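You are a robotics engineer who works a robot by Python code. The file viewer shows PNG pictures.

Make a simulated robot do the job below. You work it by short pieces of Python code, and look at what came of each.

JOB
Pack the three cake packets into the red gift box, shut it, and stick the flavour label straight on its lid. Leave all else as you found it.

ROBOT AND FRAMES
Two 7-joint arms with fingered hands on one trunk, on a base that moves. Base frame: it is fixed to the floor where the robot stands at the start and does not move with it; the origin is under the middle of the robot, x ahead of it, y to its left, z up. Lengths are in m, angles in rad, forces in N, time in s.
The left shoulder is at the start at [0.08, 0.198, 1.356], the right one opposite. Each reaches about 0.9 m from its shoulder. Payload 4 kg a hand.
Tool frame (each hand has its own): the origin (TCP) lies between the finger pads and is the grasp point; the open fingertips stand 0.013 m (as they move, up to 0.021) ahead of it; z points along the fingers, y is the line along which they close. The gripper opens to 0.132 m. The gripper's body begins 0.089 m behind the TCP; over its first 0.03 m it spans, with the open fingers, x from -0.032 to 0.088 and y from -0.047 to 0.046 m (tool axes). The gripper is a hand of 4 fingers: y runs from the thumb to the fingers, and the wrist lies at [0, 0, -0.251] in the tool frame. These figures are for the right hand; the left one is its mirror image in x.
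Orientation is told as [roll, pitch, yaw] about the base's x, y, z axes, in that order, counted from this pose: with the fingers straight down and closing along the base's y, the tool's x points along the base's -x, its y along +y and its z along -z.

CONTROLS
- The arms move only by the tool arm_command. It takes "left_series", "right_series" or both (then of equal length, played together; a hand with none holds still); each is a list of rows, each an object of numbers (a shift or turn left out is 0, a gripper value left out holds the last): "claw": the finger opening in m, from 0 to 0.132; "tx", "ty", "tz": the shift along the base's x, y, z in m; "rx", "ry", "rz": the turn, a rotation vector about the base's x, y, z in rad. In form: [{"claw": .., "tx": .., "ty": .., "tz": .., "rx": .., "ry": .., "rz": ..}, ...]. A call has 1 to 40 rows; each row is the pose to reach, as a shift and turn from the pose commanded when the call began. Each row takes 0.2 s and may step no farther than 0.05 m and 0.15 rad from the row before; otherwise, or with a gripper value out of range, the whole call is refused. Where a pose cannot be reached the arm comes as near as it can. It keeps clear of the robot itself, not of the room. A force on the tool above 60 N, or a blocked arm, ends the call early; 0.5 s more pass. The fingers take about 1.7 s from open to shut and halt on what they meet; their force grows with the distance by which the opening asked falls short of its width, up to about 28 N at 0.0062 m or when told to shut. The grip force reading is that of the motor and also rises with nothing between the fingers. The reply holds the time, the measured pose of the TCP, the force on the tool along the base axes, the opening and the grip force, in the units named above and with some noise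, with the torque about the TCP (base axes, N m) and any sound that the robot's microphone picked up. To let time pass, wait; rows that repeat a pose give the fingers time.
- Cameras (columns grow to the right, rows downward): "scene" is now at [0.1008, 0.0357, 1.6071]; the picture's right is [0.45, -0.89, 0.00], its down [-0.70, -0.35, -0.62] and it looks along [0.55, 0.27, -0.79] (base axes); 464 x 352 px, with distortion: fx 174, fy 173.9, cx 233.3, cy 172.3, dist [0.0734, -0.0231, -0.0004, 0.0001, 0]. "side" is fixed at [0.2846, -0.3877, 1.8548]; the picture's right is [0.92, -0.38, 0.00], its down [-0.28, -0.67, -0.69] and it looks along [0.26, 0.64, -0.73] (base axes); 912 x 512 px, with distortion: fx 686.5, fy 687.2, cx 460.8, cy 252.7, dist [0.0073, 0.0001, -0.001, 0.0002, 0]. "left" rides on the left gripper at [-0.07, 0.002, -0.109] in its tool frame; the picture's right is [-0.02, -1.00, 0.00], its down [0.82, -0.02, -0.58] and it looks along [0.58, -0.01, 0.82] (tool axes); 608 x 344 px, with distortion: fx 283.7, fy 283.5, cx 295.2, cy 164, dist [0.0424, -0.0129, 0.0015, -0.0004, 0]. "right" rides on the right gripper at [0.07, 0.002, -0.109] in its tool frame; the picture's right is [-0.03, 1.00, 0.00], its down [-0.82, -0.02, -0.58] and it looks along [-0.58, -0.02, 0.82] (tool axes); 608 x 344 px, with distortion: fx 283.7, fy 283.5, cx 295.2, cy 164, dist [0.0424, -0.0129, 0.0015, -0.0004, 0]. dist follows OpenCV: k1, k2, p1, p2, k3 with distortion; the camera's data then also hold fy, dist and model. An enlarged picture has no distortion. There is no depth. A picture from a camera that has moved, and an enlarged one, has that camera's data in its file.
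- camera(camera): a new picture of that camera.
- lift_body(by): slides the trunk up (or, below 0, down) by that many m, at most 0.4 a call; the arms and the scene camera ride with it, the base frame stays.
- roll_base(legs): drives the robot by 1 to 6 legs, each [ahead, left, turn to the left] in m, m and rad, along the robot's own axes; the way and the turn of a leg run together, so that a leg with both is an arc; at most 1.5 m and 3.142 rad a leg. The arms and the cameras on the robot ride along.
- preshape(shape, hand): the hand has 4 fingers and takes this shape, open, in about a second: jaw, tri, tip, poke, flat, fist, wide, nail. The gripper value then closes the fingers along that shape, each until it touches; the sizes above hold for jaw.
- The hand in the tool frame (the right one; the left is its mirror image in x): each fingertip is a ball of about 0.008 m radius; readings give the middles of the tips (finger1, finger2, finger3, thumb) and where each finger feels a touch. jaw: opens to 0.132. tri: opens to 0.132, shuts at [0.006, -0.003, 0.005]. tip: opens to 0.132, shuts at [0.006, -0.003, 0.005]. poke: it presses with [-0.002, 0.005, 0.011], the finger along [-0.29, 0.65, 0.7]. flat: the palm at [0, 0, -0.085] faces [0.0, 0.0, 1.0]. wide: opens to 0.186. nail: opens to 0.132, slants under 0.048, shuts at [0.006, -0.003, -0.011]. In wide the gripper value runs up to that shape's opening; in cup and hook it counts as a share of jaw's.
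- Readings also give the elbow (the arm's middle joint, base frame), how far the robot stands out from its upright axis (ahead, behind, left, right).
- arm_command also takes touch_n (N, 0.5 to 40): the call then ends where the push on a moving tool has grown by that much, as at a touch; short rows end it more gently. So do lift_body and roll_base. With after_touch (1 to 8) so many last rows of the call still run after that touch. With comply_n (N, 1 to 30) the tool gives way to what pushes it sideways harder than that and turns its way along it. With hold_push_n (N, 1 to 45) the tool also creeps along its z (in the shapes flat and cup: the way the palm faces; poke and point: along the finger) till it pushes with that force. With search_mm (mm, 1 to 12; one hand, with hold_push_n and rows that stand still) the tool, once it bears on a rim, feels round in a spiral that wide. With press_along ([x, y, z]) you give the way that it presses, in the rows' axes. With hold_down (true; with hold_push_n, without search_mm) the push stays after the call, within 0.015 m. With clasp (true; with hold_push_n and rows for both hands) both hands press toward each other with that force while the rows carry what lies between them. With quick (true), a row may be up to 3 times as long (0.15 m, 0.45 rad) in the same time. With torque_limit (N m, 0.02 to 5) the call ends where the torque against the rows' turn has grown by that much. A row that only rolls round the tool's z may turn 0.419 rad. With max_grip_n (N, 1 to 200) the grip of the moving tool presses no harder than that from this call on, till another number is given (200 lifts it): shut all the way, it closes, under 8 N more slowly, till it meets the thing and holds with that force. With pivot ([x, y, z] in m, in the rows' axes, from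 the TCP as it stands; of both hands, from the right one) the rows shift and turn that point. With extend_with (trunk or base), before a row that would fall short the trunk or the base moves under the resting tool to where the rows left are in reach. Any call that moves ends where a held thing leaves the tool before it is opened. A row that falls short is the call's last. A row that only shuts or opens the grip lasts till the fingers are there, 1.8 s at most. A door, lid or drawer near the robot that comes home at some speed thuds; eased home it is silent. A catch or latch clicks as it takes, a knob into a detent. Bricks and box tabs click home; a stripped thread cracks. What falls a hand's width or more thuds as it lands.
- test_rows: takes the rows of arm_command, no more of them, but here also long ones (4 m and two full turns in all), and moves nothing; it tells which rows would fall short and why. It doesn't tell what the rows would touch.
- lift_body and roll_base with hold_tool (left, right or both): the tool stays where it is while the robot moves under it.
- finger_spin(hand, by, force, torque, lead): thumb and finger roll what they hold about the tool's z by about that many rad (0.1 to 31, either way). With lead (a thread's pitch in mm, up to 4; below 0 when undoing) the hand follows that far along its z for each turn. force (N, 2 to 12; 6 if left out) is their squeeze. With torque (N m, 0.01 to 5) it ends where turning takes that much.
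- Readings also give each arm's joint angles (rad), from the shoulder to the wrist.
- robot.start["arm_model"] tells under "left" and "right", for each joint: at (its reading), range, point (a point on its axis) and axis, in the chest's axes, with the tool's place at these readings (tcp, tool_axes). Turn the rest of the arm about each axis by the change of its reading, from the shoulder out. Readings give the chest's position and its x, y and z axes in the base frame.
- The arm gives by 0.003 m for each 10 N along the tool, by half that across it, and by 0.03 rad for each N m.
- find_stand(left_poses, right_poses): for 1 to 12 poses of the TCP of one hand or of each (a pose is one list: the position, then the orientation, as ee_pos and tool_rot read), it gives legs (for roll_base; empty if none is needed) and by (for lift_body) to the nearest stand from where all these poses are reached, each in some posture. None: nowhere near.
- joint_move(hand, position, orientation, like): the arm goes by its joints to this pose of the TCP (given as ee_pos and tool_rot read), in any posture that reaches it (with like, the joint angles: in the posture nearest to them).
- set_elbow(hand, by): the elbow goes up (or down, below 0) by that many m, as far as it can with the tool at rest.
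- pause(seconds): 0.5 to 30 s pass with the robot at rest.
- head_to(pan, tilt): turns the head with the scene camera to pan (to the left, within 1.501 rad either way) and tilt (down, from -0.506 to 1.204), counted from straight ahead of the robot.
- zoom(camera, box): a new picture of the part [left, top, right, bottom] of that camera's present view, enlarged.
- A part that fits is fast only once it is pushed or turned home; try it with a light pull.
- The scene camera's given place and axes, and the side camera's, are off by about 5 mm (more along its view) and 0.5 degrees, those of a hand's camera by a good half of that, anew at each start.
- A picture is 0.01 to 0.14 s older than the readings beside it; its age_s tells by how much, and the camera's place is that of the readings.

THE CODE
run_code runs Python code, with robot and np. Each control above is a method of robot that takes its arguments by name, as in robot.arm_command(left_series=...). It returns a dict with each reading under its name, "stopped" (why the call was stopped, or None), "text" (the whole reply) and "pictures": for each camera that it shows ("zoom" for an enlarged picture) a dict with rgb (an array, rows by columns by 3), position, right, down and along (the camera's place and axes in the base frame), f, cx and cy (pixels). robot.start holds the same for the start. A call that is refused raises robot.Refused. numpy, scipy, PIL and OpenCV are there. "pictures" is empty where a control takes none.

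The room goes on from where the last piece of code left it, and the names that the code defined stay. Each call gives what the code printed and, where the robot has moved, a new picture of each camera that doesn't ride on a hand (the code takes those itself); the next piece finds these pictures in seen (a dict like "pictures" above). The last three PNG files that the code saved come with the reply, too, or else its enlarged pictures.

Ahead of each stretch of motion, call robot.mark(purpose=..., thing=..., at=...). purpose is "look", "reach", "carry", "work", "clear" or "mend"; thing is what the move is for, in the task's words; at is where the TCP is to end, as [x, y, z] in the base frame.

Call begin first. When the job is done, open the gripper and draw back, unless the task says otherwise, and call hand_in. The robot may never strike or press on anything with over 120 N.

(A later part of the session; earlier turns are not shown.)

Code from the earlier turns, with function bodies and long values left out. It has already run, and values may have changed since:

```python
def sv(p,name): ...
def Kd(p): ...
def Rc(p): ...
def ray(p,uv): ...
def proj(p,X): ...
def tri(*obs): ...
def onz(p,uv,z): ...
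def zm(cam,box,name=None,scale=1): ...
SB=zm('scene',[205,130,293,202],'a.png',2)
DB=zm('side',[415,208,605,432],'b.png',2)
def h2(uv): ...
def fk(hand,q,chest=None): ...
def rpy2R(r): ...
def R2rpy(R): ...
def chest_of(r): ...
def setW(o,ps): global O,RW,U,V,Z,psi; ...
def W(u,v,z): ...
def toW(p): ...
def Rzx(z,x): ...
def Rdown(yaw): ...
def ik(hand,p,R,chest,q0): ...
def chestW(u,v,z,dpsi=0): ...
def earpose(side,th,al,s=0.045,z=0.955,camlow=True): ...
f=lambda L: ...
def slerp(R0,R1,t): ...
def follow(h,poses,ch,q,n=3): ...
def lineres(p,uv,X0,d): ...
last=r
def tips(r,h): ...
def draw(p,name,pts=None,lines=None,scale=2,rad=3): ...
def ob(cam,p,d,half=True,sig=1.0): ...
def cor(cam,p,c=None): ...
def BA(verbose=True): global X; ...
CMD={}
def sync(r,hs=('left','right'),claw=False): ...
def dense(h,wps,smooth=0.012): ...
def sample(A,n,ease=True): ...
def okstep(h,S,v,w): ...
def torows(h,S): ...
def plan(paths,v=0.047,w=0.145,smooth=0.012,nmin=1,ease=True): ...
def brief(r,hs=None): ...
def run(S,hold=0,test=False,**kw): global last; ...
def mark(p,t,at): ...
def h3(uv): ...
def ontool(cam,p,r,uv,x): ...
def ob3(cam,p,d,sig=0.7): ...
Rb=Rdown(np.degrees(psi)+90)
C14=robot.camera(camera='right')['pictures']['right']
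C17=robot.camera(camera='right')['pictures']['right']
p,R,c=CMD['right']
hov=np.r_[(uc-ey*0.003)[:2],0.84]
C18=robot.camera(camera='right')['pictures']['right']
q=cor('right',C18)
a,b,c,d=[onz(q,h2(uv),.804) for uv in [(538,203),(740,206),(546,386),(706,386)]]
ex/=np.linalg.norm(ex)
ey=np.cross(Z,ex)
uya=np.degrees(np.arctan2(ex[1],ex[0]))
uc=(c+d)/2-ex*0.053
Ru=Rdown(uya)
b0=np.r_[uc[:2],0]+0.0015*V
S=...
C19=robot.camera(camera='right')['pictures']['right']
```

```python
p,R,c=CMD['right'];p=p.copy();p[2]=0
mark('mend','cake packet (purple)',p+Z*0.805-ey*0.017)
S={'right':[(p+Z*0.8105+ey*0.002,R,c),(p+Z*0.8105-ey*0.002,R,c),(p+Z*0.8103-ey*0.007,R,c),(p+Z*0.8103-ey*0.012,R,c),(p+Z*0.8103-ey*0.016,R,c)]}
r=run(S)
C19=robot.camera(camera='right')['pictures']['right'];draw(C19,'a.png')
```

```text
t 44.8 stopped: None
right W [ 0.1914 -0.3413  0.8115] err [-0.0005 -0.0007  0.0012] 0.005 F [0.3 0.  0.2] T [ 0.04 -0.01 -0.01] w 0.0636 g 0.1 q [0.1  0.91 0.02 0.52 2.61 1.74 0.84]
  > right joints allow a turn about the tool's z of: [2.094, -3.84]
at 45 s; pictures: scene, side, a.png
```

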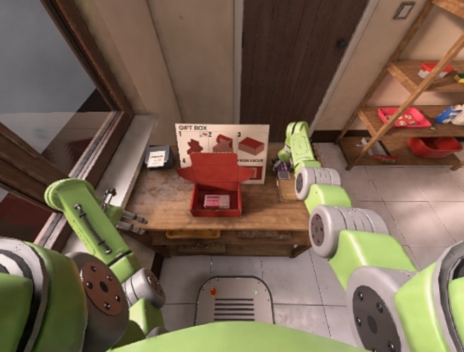

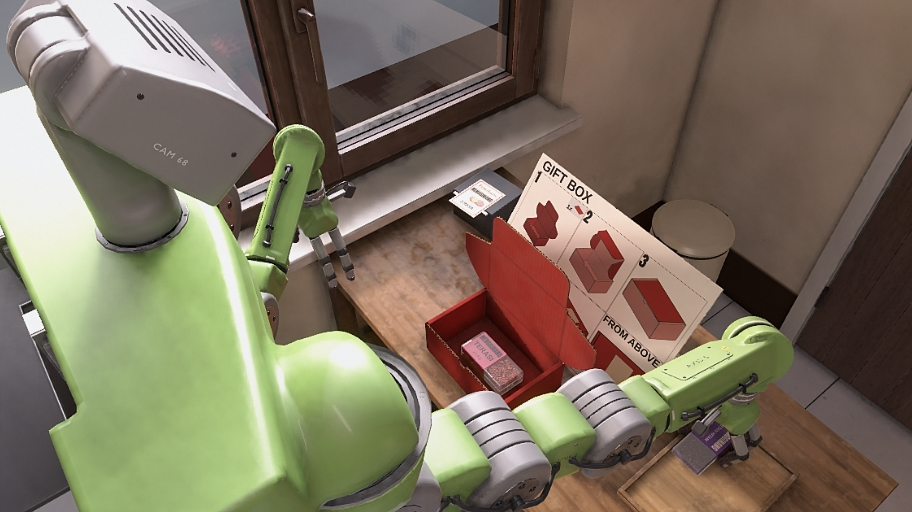

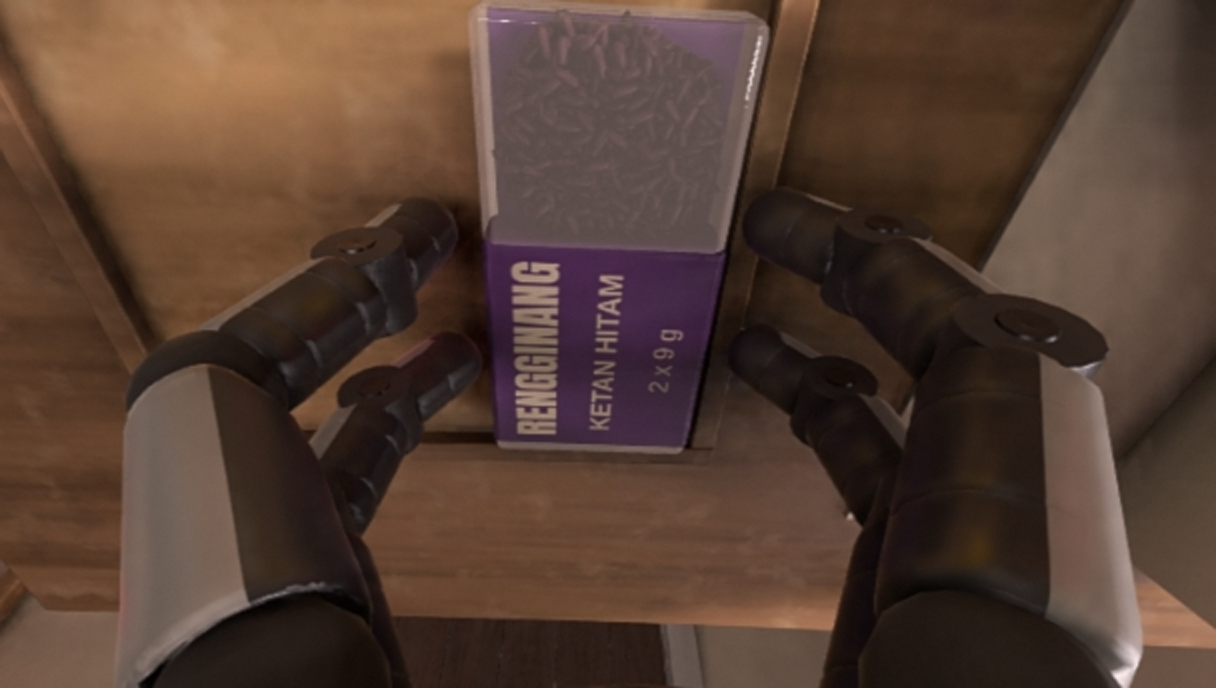

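```python
ob3('right',C14,dict(piMR=(768,267),piML=(1042,262),piBR=(795,526),piBL=(1018,524),trayBR=(735,598)))
BA(False)
for k in ['piML','piMR','piBL','piBR','yBM','yBL','trayBR','trayFL','FLtop','FRtop','FRbot','labFL','labFR']: print(k,toW(X[k]))
C20=zm('side',[600,420,810,512],'a.png',2)
C21=zm('right',[220,80,440,250],'b.png',2)
C22=zm('scene',[262,152,322,204],'c.png',2)
print(last['right_fingertips'])
```

```text
res scene piBR [0.6 2.8]
{'scene': array([-0.0035, -0.0032, -0.004 , -0.003 , -0.0043, -0.0012]), 'side': array([-0.0024, -0.003 , -0.0025, -0.0019,  0.0027,  0.0081]), 'right': array([-0.0021, -0.0025, -0.0016, -0.0007, -0.0027,  0.    ]), 'left': array([-0.,  0.,  0.,  0.,  0., -0.])}
piML [ 0.1699 -0.3667  0.8043]
piMR [ 0.1752 -0.4212  0.8035]
piBL [ 0.2343 -0.3612  0.8048]
piBR [ 0.2399 -0.4153  0.8038]
yBM [ 0.0917 -0.3767  0.8051]
yBL [ 0.083  -0.3132  0.8046]
trayBR [ 0.2716 -0.4322  0.7951]
trayFL [ 0.0058 -0.2901  0.7932]
FLtop [-0.0684  0.109   0.8641]
FRtop [-0.0692 -0.1089  0.8641]
FRbot [-0.0686 -0.1084  0.7823]
labFL [0.1699 0.3591 0.8492]
labFR [0.1789 0.2823 0.8501]
[[0.0178, 0.0395, 0.0053], [-0.0188, 0.0402, 0.0045], [-0.0176, -0.0398, 0.0044], [0.0175, -0.0401, 0.0063]]
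at 45 s; pictures: a.png, b.png, c.png
```

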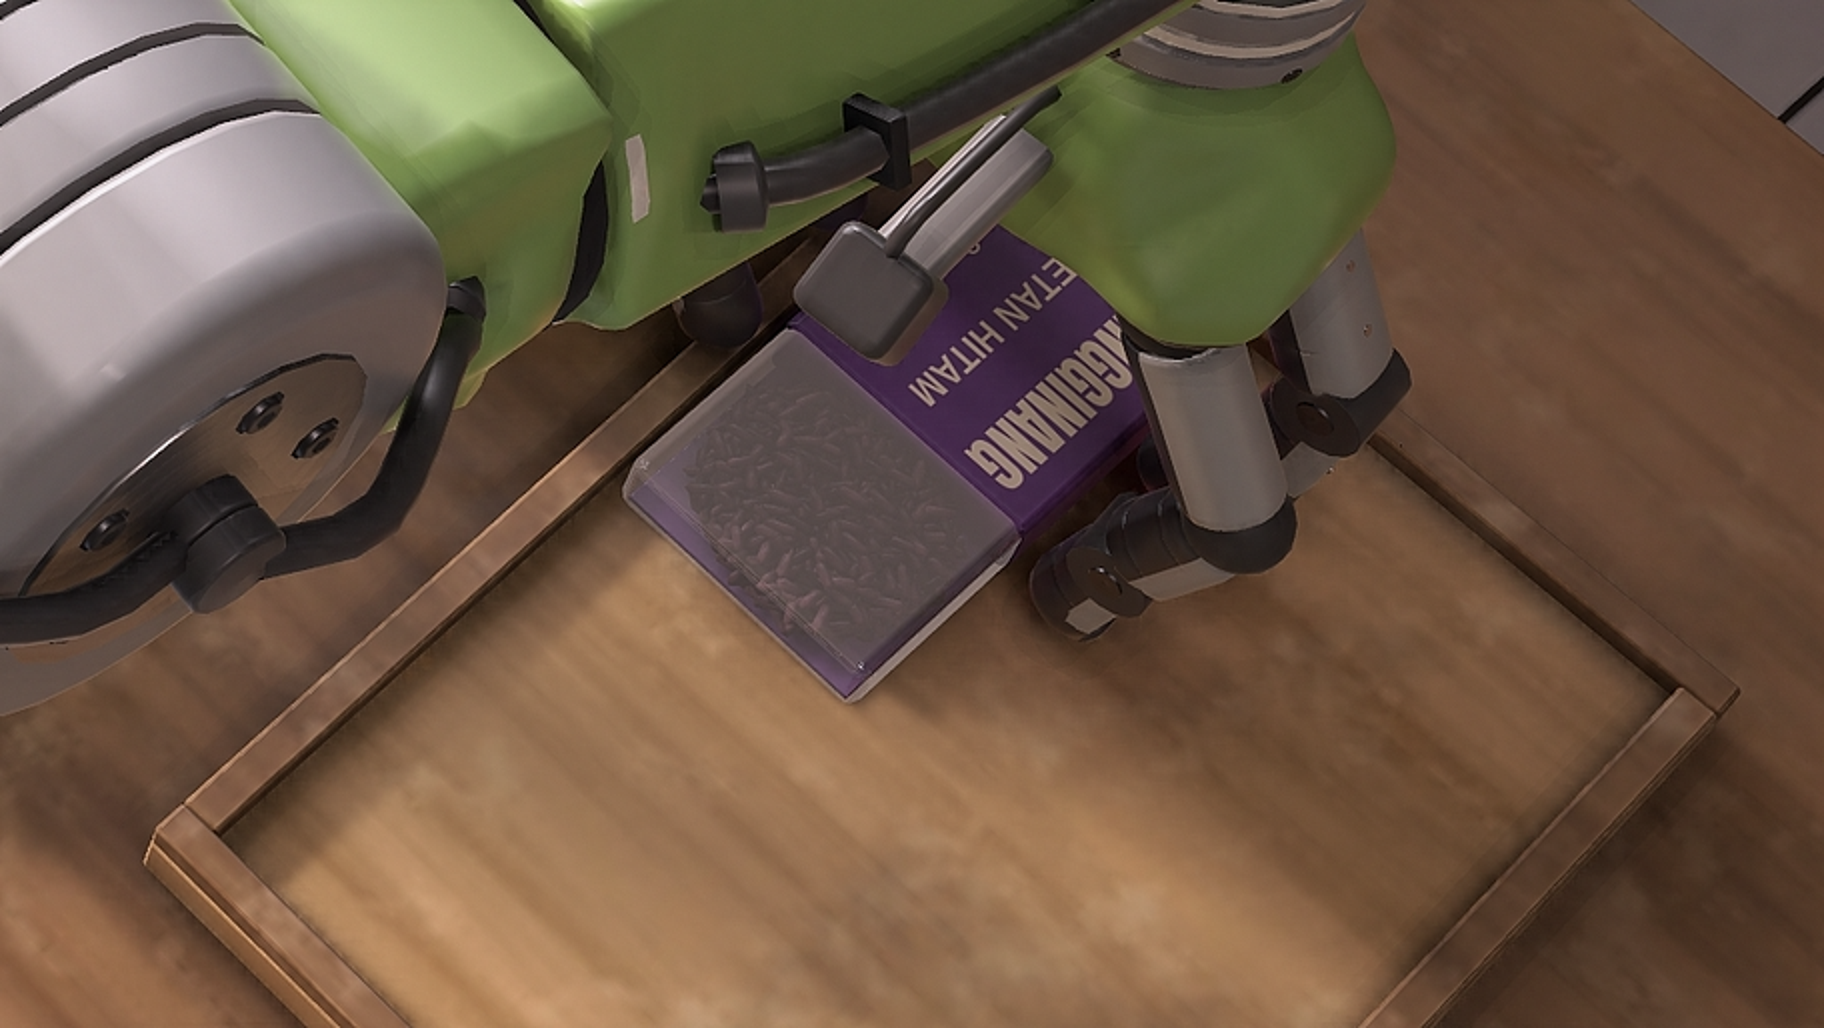

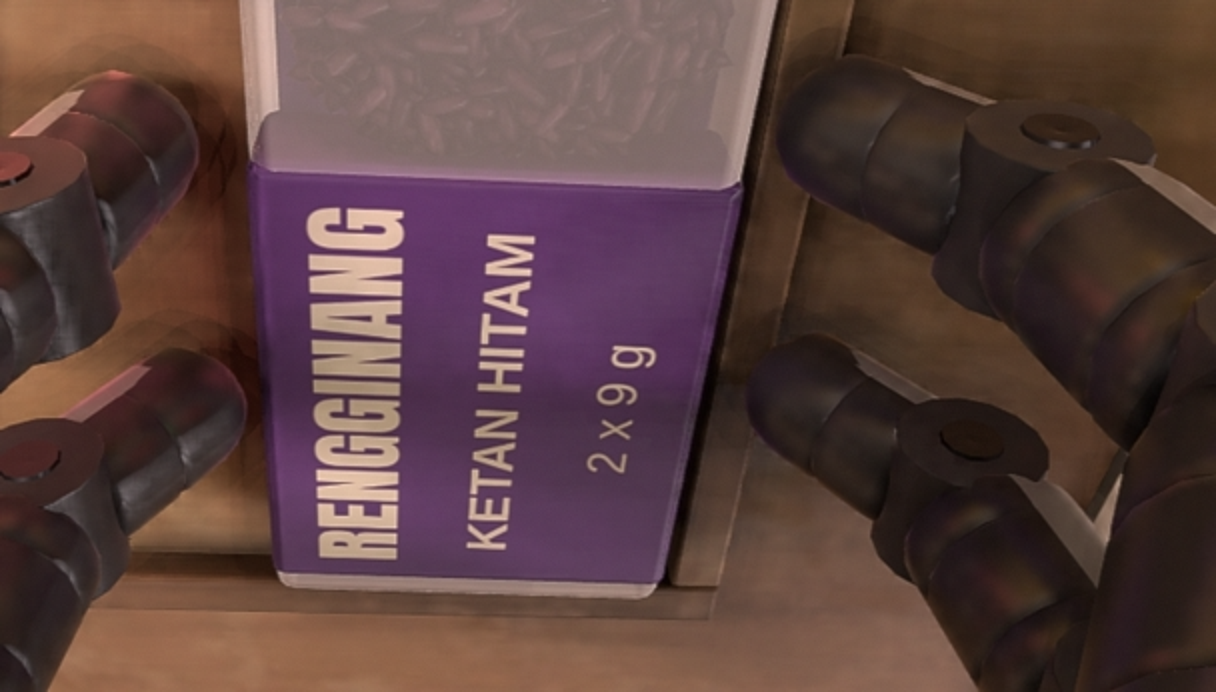

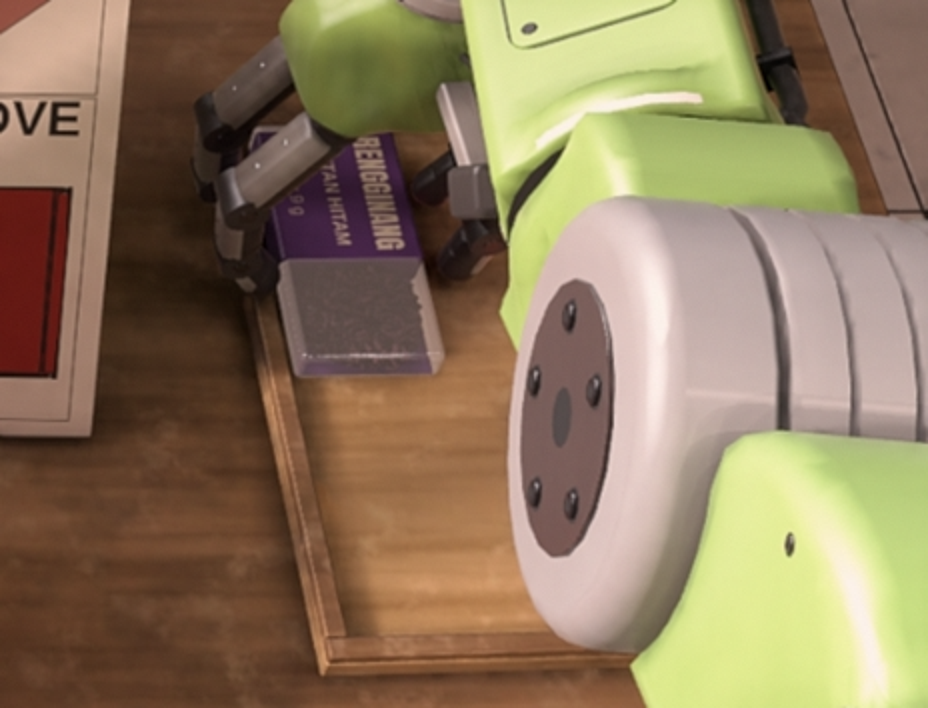

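```python
s_,r_=cor('side',C20),cor('right',C21)
for a,b in [((789,327),(740,186)),((1018,527),(255,168))]:
    Pp,e=tri((s_,h2(a)),(r_,h2(b)));print(toW(Pp),e)
for n,uv in [('trayFL',(158,828)),('trayBR',(1740,690))]: print(n,toW(onz(s_,h2(uv),X[n][2])),toW(X[n]))
p,R,c=CMD['right'];p=p.copy();p[2]=0
S={'right':[(p+Z*0.814,R,c),(p+Z*0.814,R,c),(p+Z*0.8135-ey*0.004,R,c),(p+Z*0.8135-ey*0.009,R,c),(p+Z*0.8135-ey*0.014,R,c)]}
r=run(S)
C19=robot.camera(camera='right')['pictures']['right'];draw(C19,'a.png')
```

```text
[ 0.1864 -0.3113  0.789 ] [0.0005, 0.0005]
[ 0.1787 -0.3689  0.8051] [0.0012, 0.0012]
trayFL [ 0.0108 -0.3085  0.7932] [ 0.0058 -0.2901  0.7932]
trayBR [ 0.2641 -0.4702  0.7951] [ 0.2716 -0.4322  0.7951]
t 46.3 stopped: None
right W [ 0.1918 -0.3563  0.8144] err [-0.001  -0.0019  0.0009] 0.005 F [ 0.7 -0.2  0.3] T [ 0.01 -0.01  0.  ] w 0.0642 g 0.1 q [0.13 0.94 0.   0.5  2.62 1.72 0.82]
  > right joints allow a turn about the tool's z of: [2.094, -3.84]
at 46 s; pictures: scene, side, a.png
```

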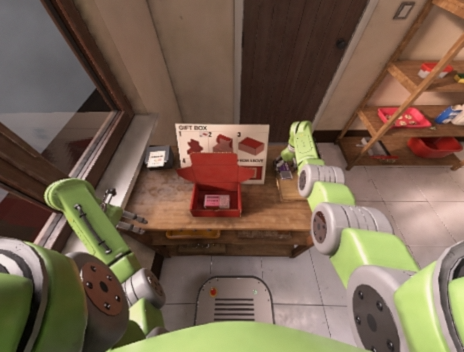

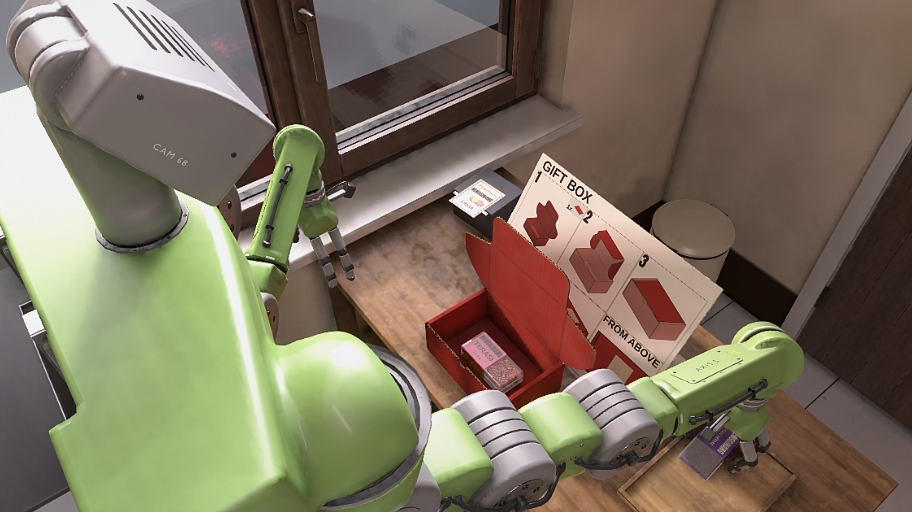

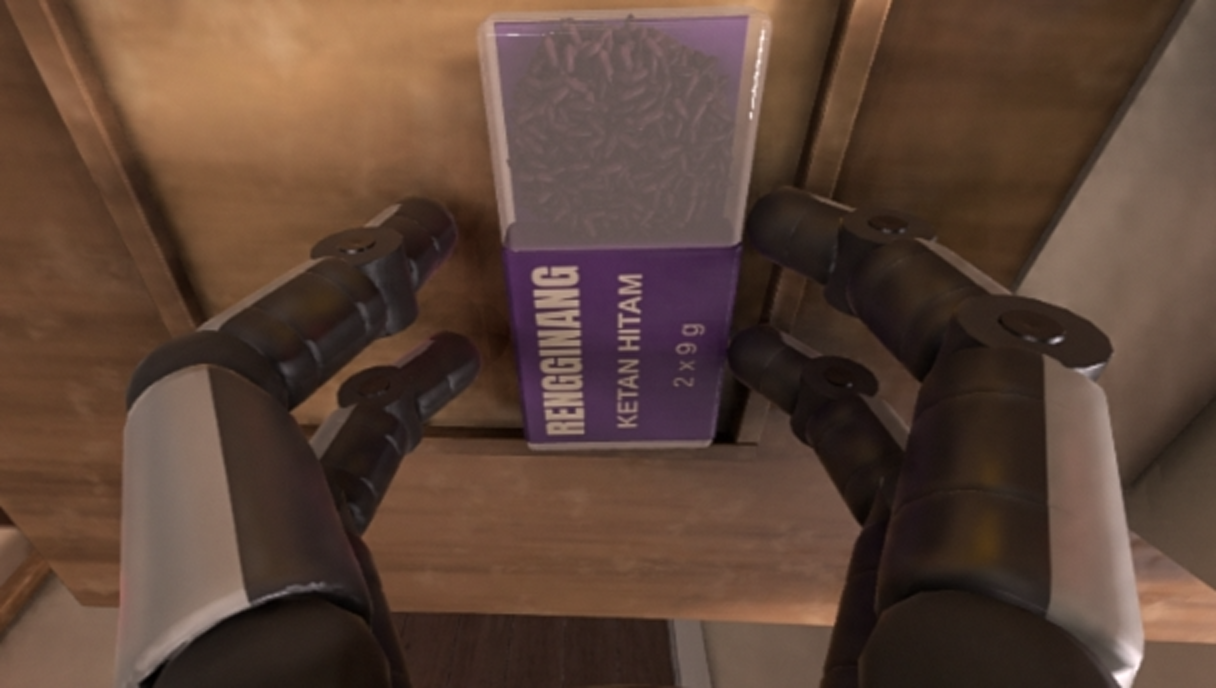

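```python
p,R,c=CMD['right'];p=p.copy();p[2]=0
mark('reach','cake packet (purple)',p+Z*0.804-ey*0.006)
S={'right':[(p+Z*0.8125-ey*0.004,R,c),(p+Z*0.808-ey*0.006,R,c),(p+Z*0.8035-ey*0.006,R,c),(p+Z*0.8035-ey*0.006,R,0.0)]}
r=run(S,max_grip_n=5)
C19=robot.camera(camera='right')['pictures']['right'];draw(C19,'a.png')
```

```text
t 48.4 stopped: None
right W [ 0.1927 -0.3614  0.8033] err [-0.001  -0.0011 -0.0002] 0.004 F [0.5 0.8 1.7] T [-0.   -0.01  0.02] w 0.0527 g 4.9 q [ 0.14  1.03 -0.09  0.42  2.66  1.62  0.85]
  > right_touch: [[0.0187, 0.0303, 0.0069], [-0.0179, 0.0296, 0.0061], [-0.0186, -0.0295, 0.0068], [0.0184, -0.0273, 0.0057]]
  > right joints allow a turn about the tool's z of: [2.094, -3.84]
at 48 s; pictures: scene, side, a.png
```

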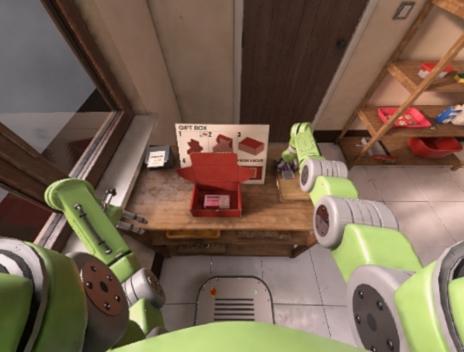

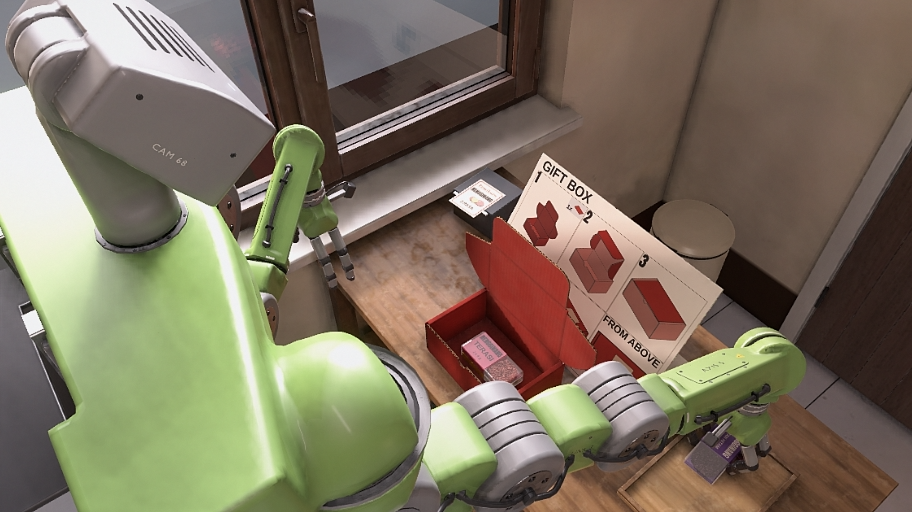

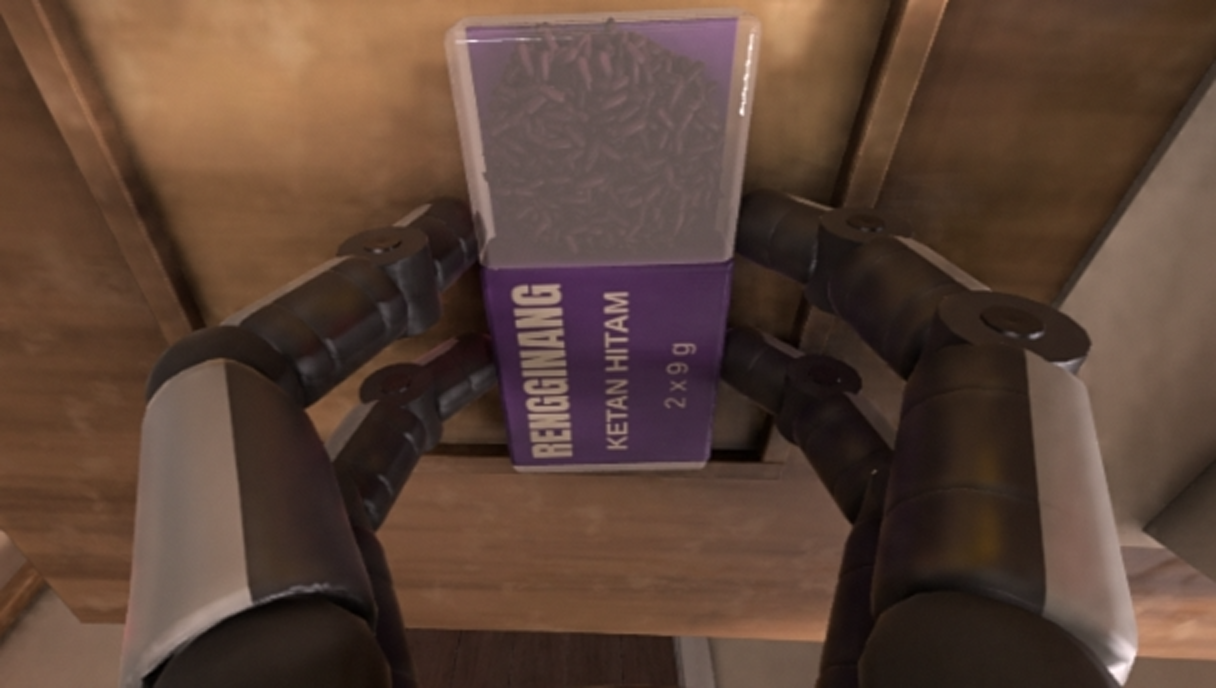

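```python
p,R,c=CMD['right']
mark('mend','tray',p+ey*0.04)
r=run(plan({'right':[(p+ey*0.040+Z*0.0005,R)]},v=0.009))
C20=zm('side',[600,380,810,512]);draw(cor('side',C20),'a.png',np.array([X[k] for k in ['trayFL','trayBR','trayBL']]),scale=1,rad=5)
draw(robot.camera(camera='right')['pictures']['right'],'b.png')
```

```text
t 50.0 stopped: None
right W [ 0.1879 -0.3213  0.8057] err [-0.0021 -0.0011  0.0017] 0.005 F [ 0.2 -2.   1. ] T [0.05 0.05 0.03] w 0.0521 g 4.7 q [0.07 0.9  0.01 0.53 2.61 1.73 0.87]
  > right_touch: [[0.0181, 0.0323, 0.0069], [-0.0182, 0.0283, 0.0047], [-0.0172, -0.0279, 0.0047], [0.0173, -0.0274, 0.0049]]
  > right joints allow a turn about the tool's z of: [2.094, -3.84]
at 50 s; pictures: scene, side, a.png, b.png
```

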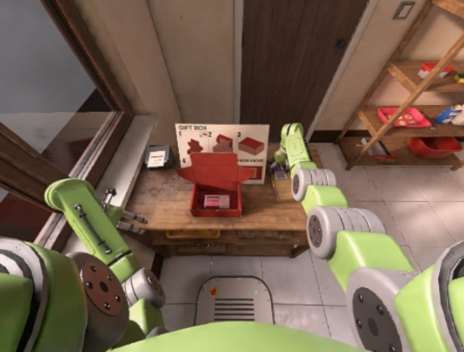

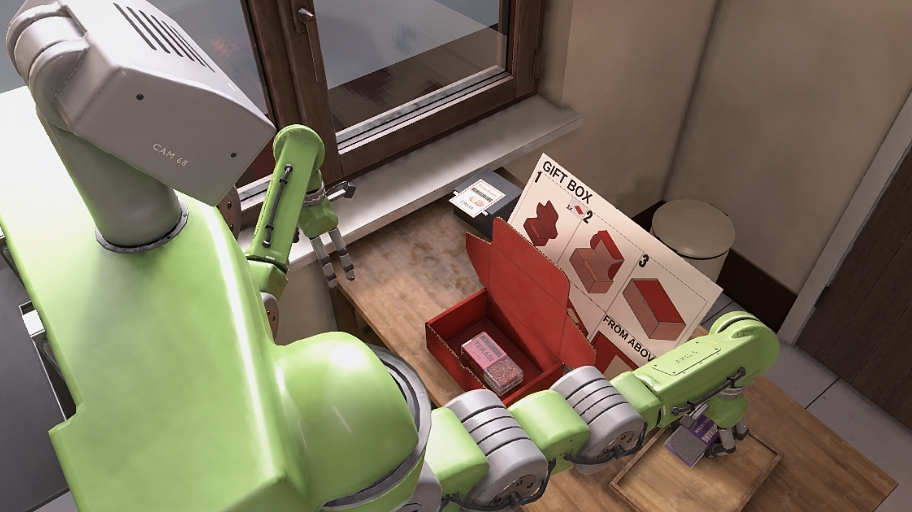

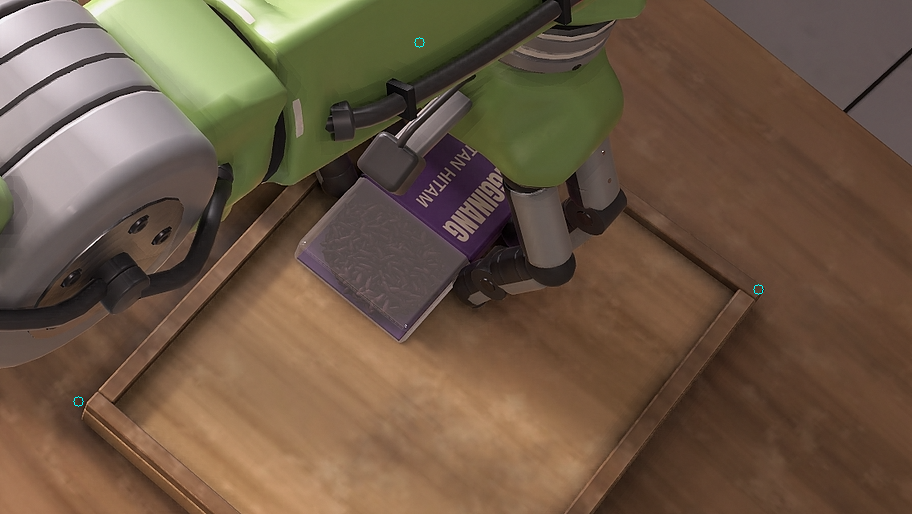

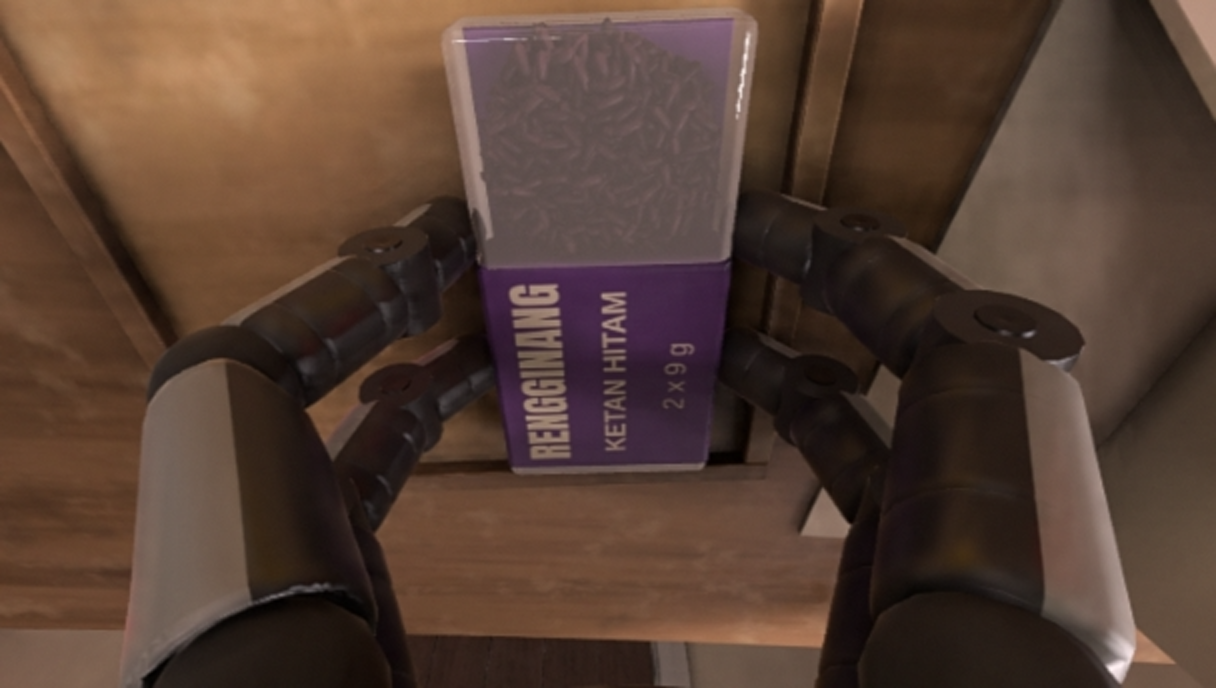

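```python
p,R,c=CMD['right']
mark('carry','cake packet (purple)',W(0,0.005,0.83))
S=plan({'right':[(p+Z*0.035-ey*0.006,R),(W(0.14,-0.335,0.86),R),(W(0.055,-0.335,0.885),Rdown(48)),(W(-0.025,-0.26,0.91),Rdown(90)),(W(-0.022,-0.08,0.915),Rb),(W(-0.001,0.006,0.908),Rb),(W(0.0005,0.006,0.835),Rb)]},v=0.043,smooth=0.012)
r=run(S)
r=run(plan({'right':[(W(0.0005,0.006,0.827),Rb)]},v=0.002,ease=False),touch_n=1.2)
C17=robot.camera(camera='right')['pictures']['right'];draw(C17,'a.png')
C13=zm('side',[460,330,560,420],'c.png')
```

```text
t 54.7 stopped: None
right W [-0.002   0.007   0.8364] err [-0.0026  0.0004  0.0014] 0.002 F [-0.4  0.3 -0.4] T [-0.    0.02 -0.01] w 0.0519 g 4.5 q [-0.63  0.22  0.56  1.    2.35  2.23 -0.17]
  > right_touch: [[0.0176, 0.0276, 0.0045], [-0.0185, 0.0285, 0.0054], [-0.0182, -0.0279, 0.0053], [0.0179, -0.0284, 0.0051]]
  > right joints allow a turn about the tool's z of: [3.142, -2.967]
t 57.2 stopped: stopped in row 5 (right hand): the force on the tool changed by as much as was asked; the commanded pose now lies on the row's line, as far along as the tool got
right W [-0.003   0.0059  0.8279] err [-0.0033 -0.0009  0.0009] 0.003 F [ 0.5 -1.   0.4] T [-0.05 -0.03  0.02] w 0.0519 g 5.5 q [-0.62  0.22  0.54  1.    2.37  2.2  -0.15]
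  > right_touch: [[0.0176, 0.0285, 0.0051], [-0.018, 0.0281, 0.0052], [-0.0179, -0.0285, 0.0046], [0.0182, -0.0272, 0.0059]]
  > right joints allow a turn about the tool's z of: [3.142, -2.967]
  > stopped in row 5 (right hand): the force on the tool changed by as much as was asked; the commanded pose now lies on the row's line, as far along as the tool got
at 57 s; pictures: scene, side, a.png, c.png
```

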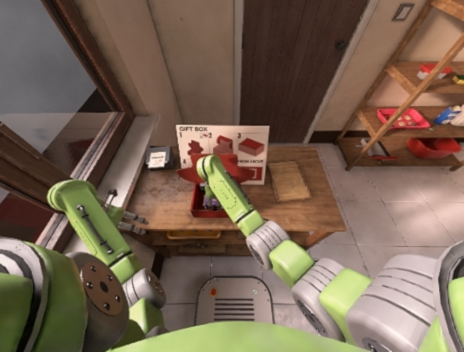

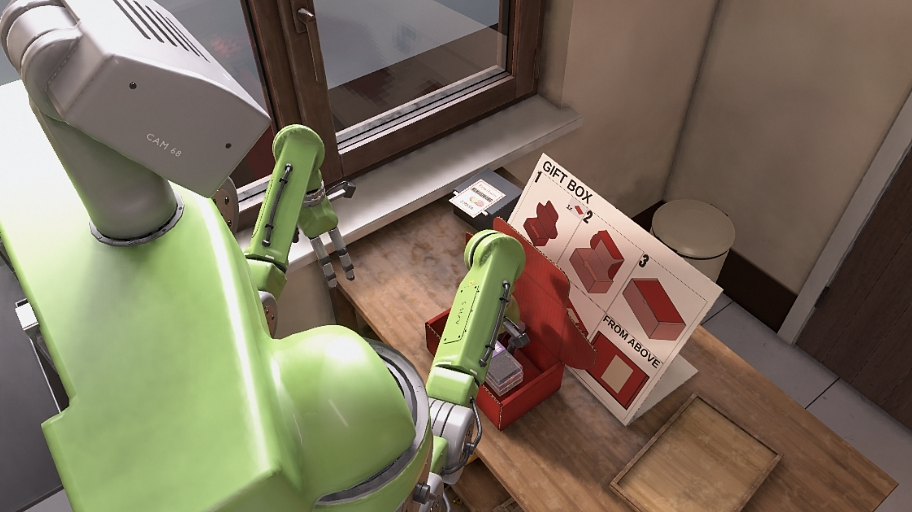

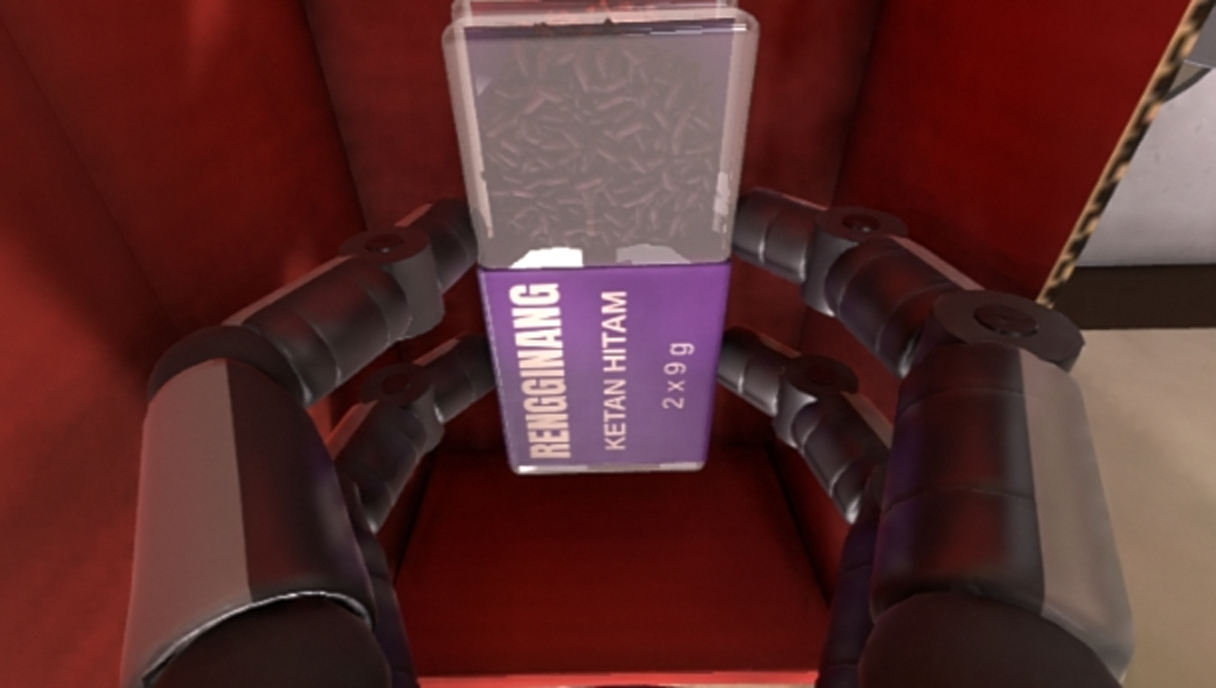

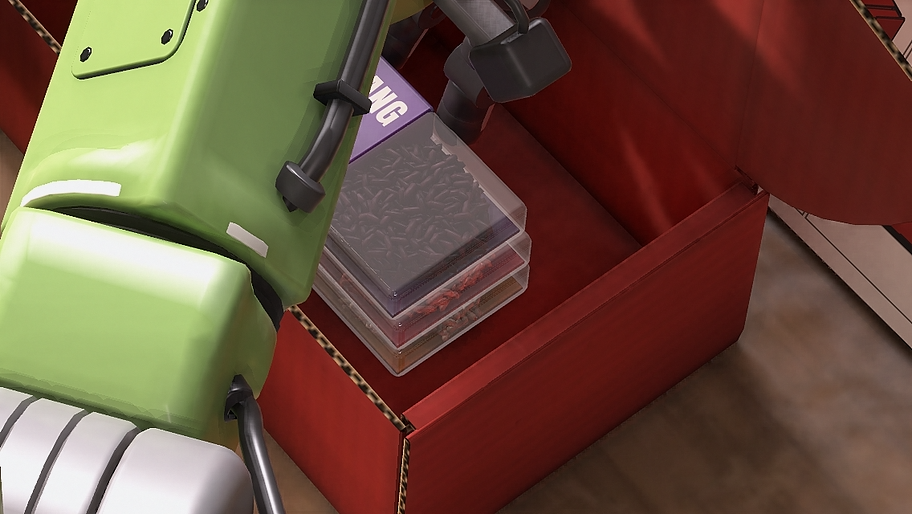

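```python
def onplane(p,uv,X0,n):
    o,v=ray(p,uv);return o+v*((X0-o)@n)/(v@n)
d_=cor('side',DB);s_=cor('scene',SB)
print('R ear',[toW(onplane(d_,h2(uv),W(0.068,0,0),U))[1:].round(4).tolist() for uv in [(1141,695),(1165,720),(1200,735),(1250,741),(1294,736),(1312,662),(1175,484),(1170,465),(1183,370),(1165,310),(860,42),(835,65),(831,155),(822,165),(710,110),(709,184),(745,285),(808,376)]])
print('creaseR',[toW(onplane(s_,h2(uv),W(0.068,0,0),U))[1:].round(4).tolist() for uv in [(577,385),(600,240),(236,330),(229,180),(400,192),(400,362),(420,75)]])
HU,HZ,EV=0.0685,0.8635,0.0955
def earpose(side,th,al,s=0.05,z=0.954,camlow=True):
    sg=1 if side=='left' else -1; th=np.radians(th);al=np.radians(al)
    e=sg*np.cos(th)*V-np.sin(th)*U
    p=W(HU,sg*EV,z)+s*e; zt=-np.sin(al)*e-np.cos(al)*Z; c=(np.cos(al)*e-np.sin(al)*Z)*(1 if camlow else -1)
    return p,Rzx(zt,c if side=='right' else -c)
ch=chest_of(last);print(toW(ch[0]),last['left_joint angles'])
for al in (20,35,50):
    L=[earpose('left',t,al,camlow=False) for t in (0,65,100,128)]
    for (q,e,em) in follow('left',L,ch,np.array(last['left_joint angles']),2): print('L',al,q.round(2),round(e,2))
    L=[earpose('right',t,al) for t in (0,65,100,128)]
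    for (q,e,em) in follow('right',L,ch,np.array(last['right_joint angles']),2): print('R',al,q.round(2),round(e,2))
```

```text
R ear [[-0.0999, 0.867], [-0.1132, 0.8659], [-0.1303, 0.8763], [-0.1524, 0.8988], [-0.1701, 0.9229], [-0.1701, 0.9678], [-0.0984, 0.9935], [-0.0948, 1.0005], [-0.0934, 1.05], [-0.0816, 1.0698], [0.0779, 1.0723], [0.0911, 1.0506], [0.0912, 1.0031], [0.0961, 0.9935], [0.1659, 0.9679], [0.1665, 0.9246], [0.142, 0.8843], [0.0997, 0.8656]]
creaseR [[-0.0968, 0.87], [-0.0945, 0.9852], [0.0977, 0.8697], [0.0969, 0.988], [0.0078, 0.9977], [0.0027, 0.865], [0.0014, 1.0754]]
[-0.4746 -0.0796  1.3174] [0.733, -0.648, 1.323, 1.274, 1.018, -2.545, 1.857]
L 20 [ 0.24  0.09  1.03  0.84  1.53 -2.7   1.06] 0.0
L 20 [ 0.11 -0.45  1.16  1.41  1.01 -2.28  1.93] 0.0
L 20 [-0.13 -0.52  1.21  1.41  0.68 -2.21  2.63] 0.0
L 20 [-0.22 -0.64  1.64  0.88  0.41 -1.96  2.98] 3.14
R 20 [-0.1   0.1   0.89  1.03  2.48  2.57 -0.78] 0.0
R 20 [-0.35 -0.15  0.75  1.63  2.26  2.4   0.59] 0.0
R 20 [-0.56 -0.04  0.69  1.56  1.9   2.51  1.19] 0.0
R 20 [-0.64  0.14  0.65  1.34  1.63  2.68  1.56] 0.0
L 35 [ 0.36  0.15  0.96  0.74  1.76 -2.67  1.  ] 0.0
L 35 [ 0.21 -0.57  0.99  1.67  0.98 -1.93  1.65] 0.0
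L 35 [-0.2  -0.62  0.99  1.73  0.37 -1.84  2.47] 0.0
L 35 [-0.33 -0.82  1.64  1.02  0.08 -1.73  2.98] 3.4
R 35 [ 0.02  0.13  0.72  1.14  2.82  2.5  -0.75] 0.0
R 35 [-0.34 -0.16  0.38  2.03  2.53  2.01  0.82] 0.0
R 35 [-0.67 -0.04  0.38  1.88  1.91  2.2   1.44] 0.0
R 35 [-0.77  0.2   0.38  1.54  1.49  2.52  1.71] 0.0
L 50 [ 0.45  0.25  0.84  0.62  1.98 -2.66  0.93] 0.0
L 50 [ 0.32 -0.67  0.87  1.78  1.04 -1.56  1.32] 0.0
L 50 [-0.27 -0.71  0.8   1.9   0.03 -1.4   2.41] 0.0
L 50 [-0.46  0.09 -0.21  2.28 -0.08 -1.95  2.98] 3.95
R 50 [ 0.12  0.58 -0.21  1.68  2.84  2.77 -0.93] 3.33
R 50 [-0.32 -0.03 -0.26  2.44  2.79  1.53  1.02] 0.0
R 50 [-0.78  0.15 -0.26  2.25  1.86  1.88  1.73] 0.0
R 50 [-0.88  0.47 -0.29  1.86  1.35  2.34  1.88] 0.0
at 57 s; pictures: none, as the robot has not moved
```

```python
p,R,c=CMD['right']
AL=32
pg,Rg=earpose('right',0,AL);pre=pg-Rg[:,2]*0.07
mark('clear','cake packet (purple)',W(-0.002,0,0.9))
r=run({'right':[(p,R,0.064)]})
S=plan({'right':[(W(-0.003,0.004,0.89),Rb,0.064),(W(-0.025,-0.10,0.96),slerp(Rb,Rg,.3),0.05),(W(-0.01,-0.205,1.015),slerp(Rb,Rg,.85),0.034),(pre,Rg,0.03)]},smooth=0.014)
run(S,test=True)
mark('reach','side flap of the gift box',pg)
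r=run(S)
C23=robot.camera(camera='right')['pictures']['right']
def boxlines(phi=0,thR=0,thL=0,tk=0):
    ph=np.radians(phi);a=np.cos(ph)*Z-np.sin(ph)*U;n=-np.sin(ph)*Z-np.cos(ph)*U;H=W(HU,0,HZ);L=[]
    L.append([H+V*EV,H+V*EV+a*0.135,H-V*EV+a*0.135,H-V*EV,H+V*EV])
    for sg,th in ((-1,thR),(1,thL)):
        e=sg*V*np.cos(np.radians(th))+n*np.sin(np.radians(th))
        L.append([H+sg*V*EV+e*s+a*h for s,h in [(0.002,0.003),(0.016,0.003),(0.033,0.013),(0.055,0.035),(0.0725,0.06),(0.0725,0.104),(0.002,0.13)]])
    t=a*np.cos(np.radians(tk))+n*np.sin(np.radians(tk))
    L.append([H+a*0.135+V*v+t*s for v,s in [(0.092,0),(0.092,0.052),(0.078,0.073),(-0.078,0.073),(-0.092,0.052),(-0.092,0)]])
    L.append([W(-.069,-.1087,.8645),W(-.069,.1087,.8645),W(.069,.1087,.8645),W(.069,-.1087,.8645),W(-.069,-.1087,.8645)])
    return L
draw(cor('right',C23),'a.png',lines=boxlines()[:4])
C24=zm('side',[400,200,660,440]);draw(cor('side',C24),'b.png',tips(r,'right'),lines=boxlines())
```

```text
t 58.3 stopped: None
right W [-0.003   0.0061  0.8279] err [-0.0001  0.0001  0.    ] 0.0 F [-0.6 -0.   0.1] T [0.01 0.02 0.03] w 0.0628 g 0.0 q [-0.62  0.22  0.54  1.    2.37  2.2  -0.15]
  > left_mean force: [-0.08, 0.11, -0.01]
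  > right_mean force: [0.09, -0.23, 0.01]
  > right joints allow a turn about the tool's z of: [3.142, -2.967]
10 rows; every row is in reach
right fingertips at the last pose, as now bent (base frame): [[0.69, 0.073, 0.999], [0.681, 0.102, 1.018], [0.757, 0.122, 1.018], [0.766, 0.093, 0.999]]
t 61.3 stopped: None
right W [ 0.0726 -0.1838  1.012 ] err [ 0.0042 -0.0002 -0.0014] 0.001 F [ 0.1 -0.3 -0.5] T [-0.02 -0.01 -0.02] w 0.028 g 0.1 q [ 0.08  0.06  1.09  0.88  2.66  2.65 -0.92]
  > right joints allow a turn about the tool's z of: [4.014, -2.094]
at 61 s; pictures: scene, side, a.png, b.png
```

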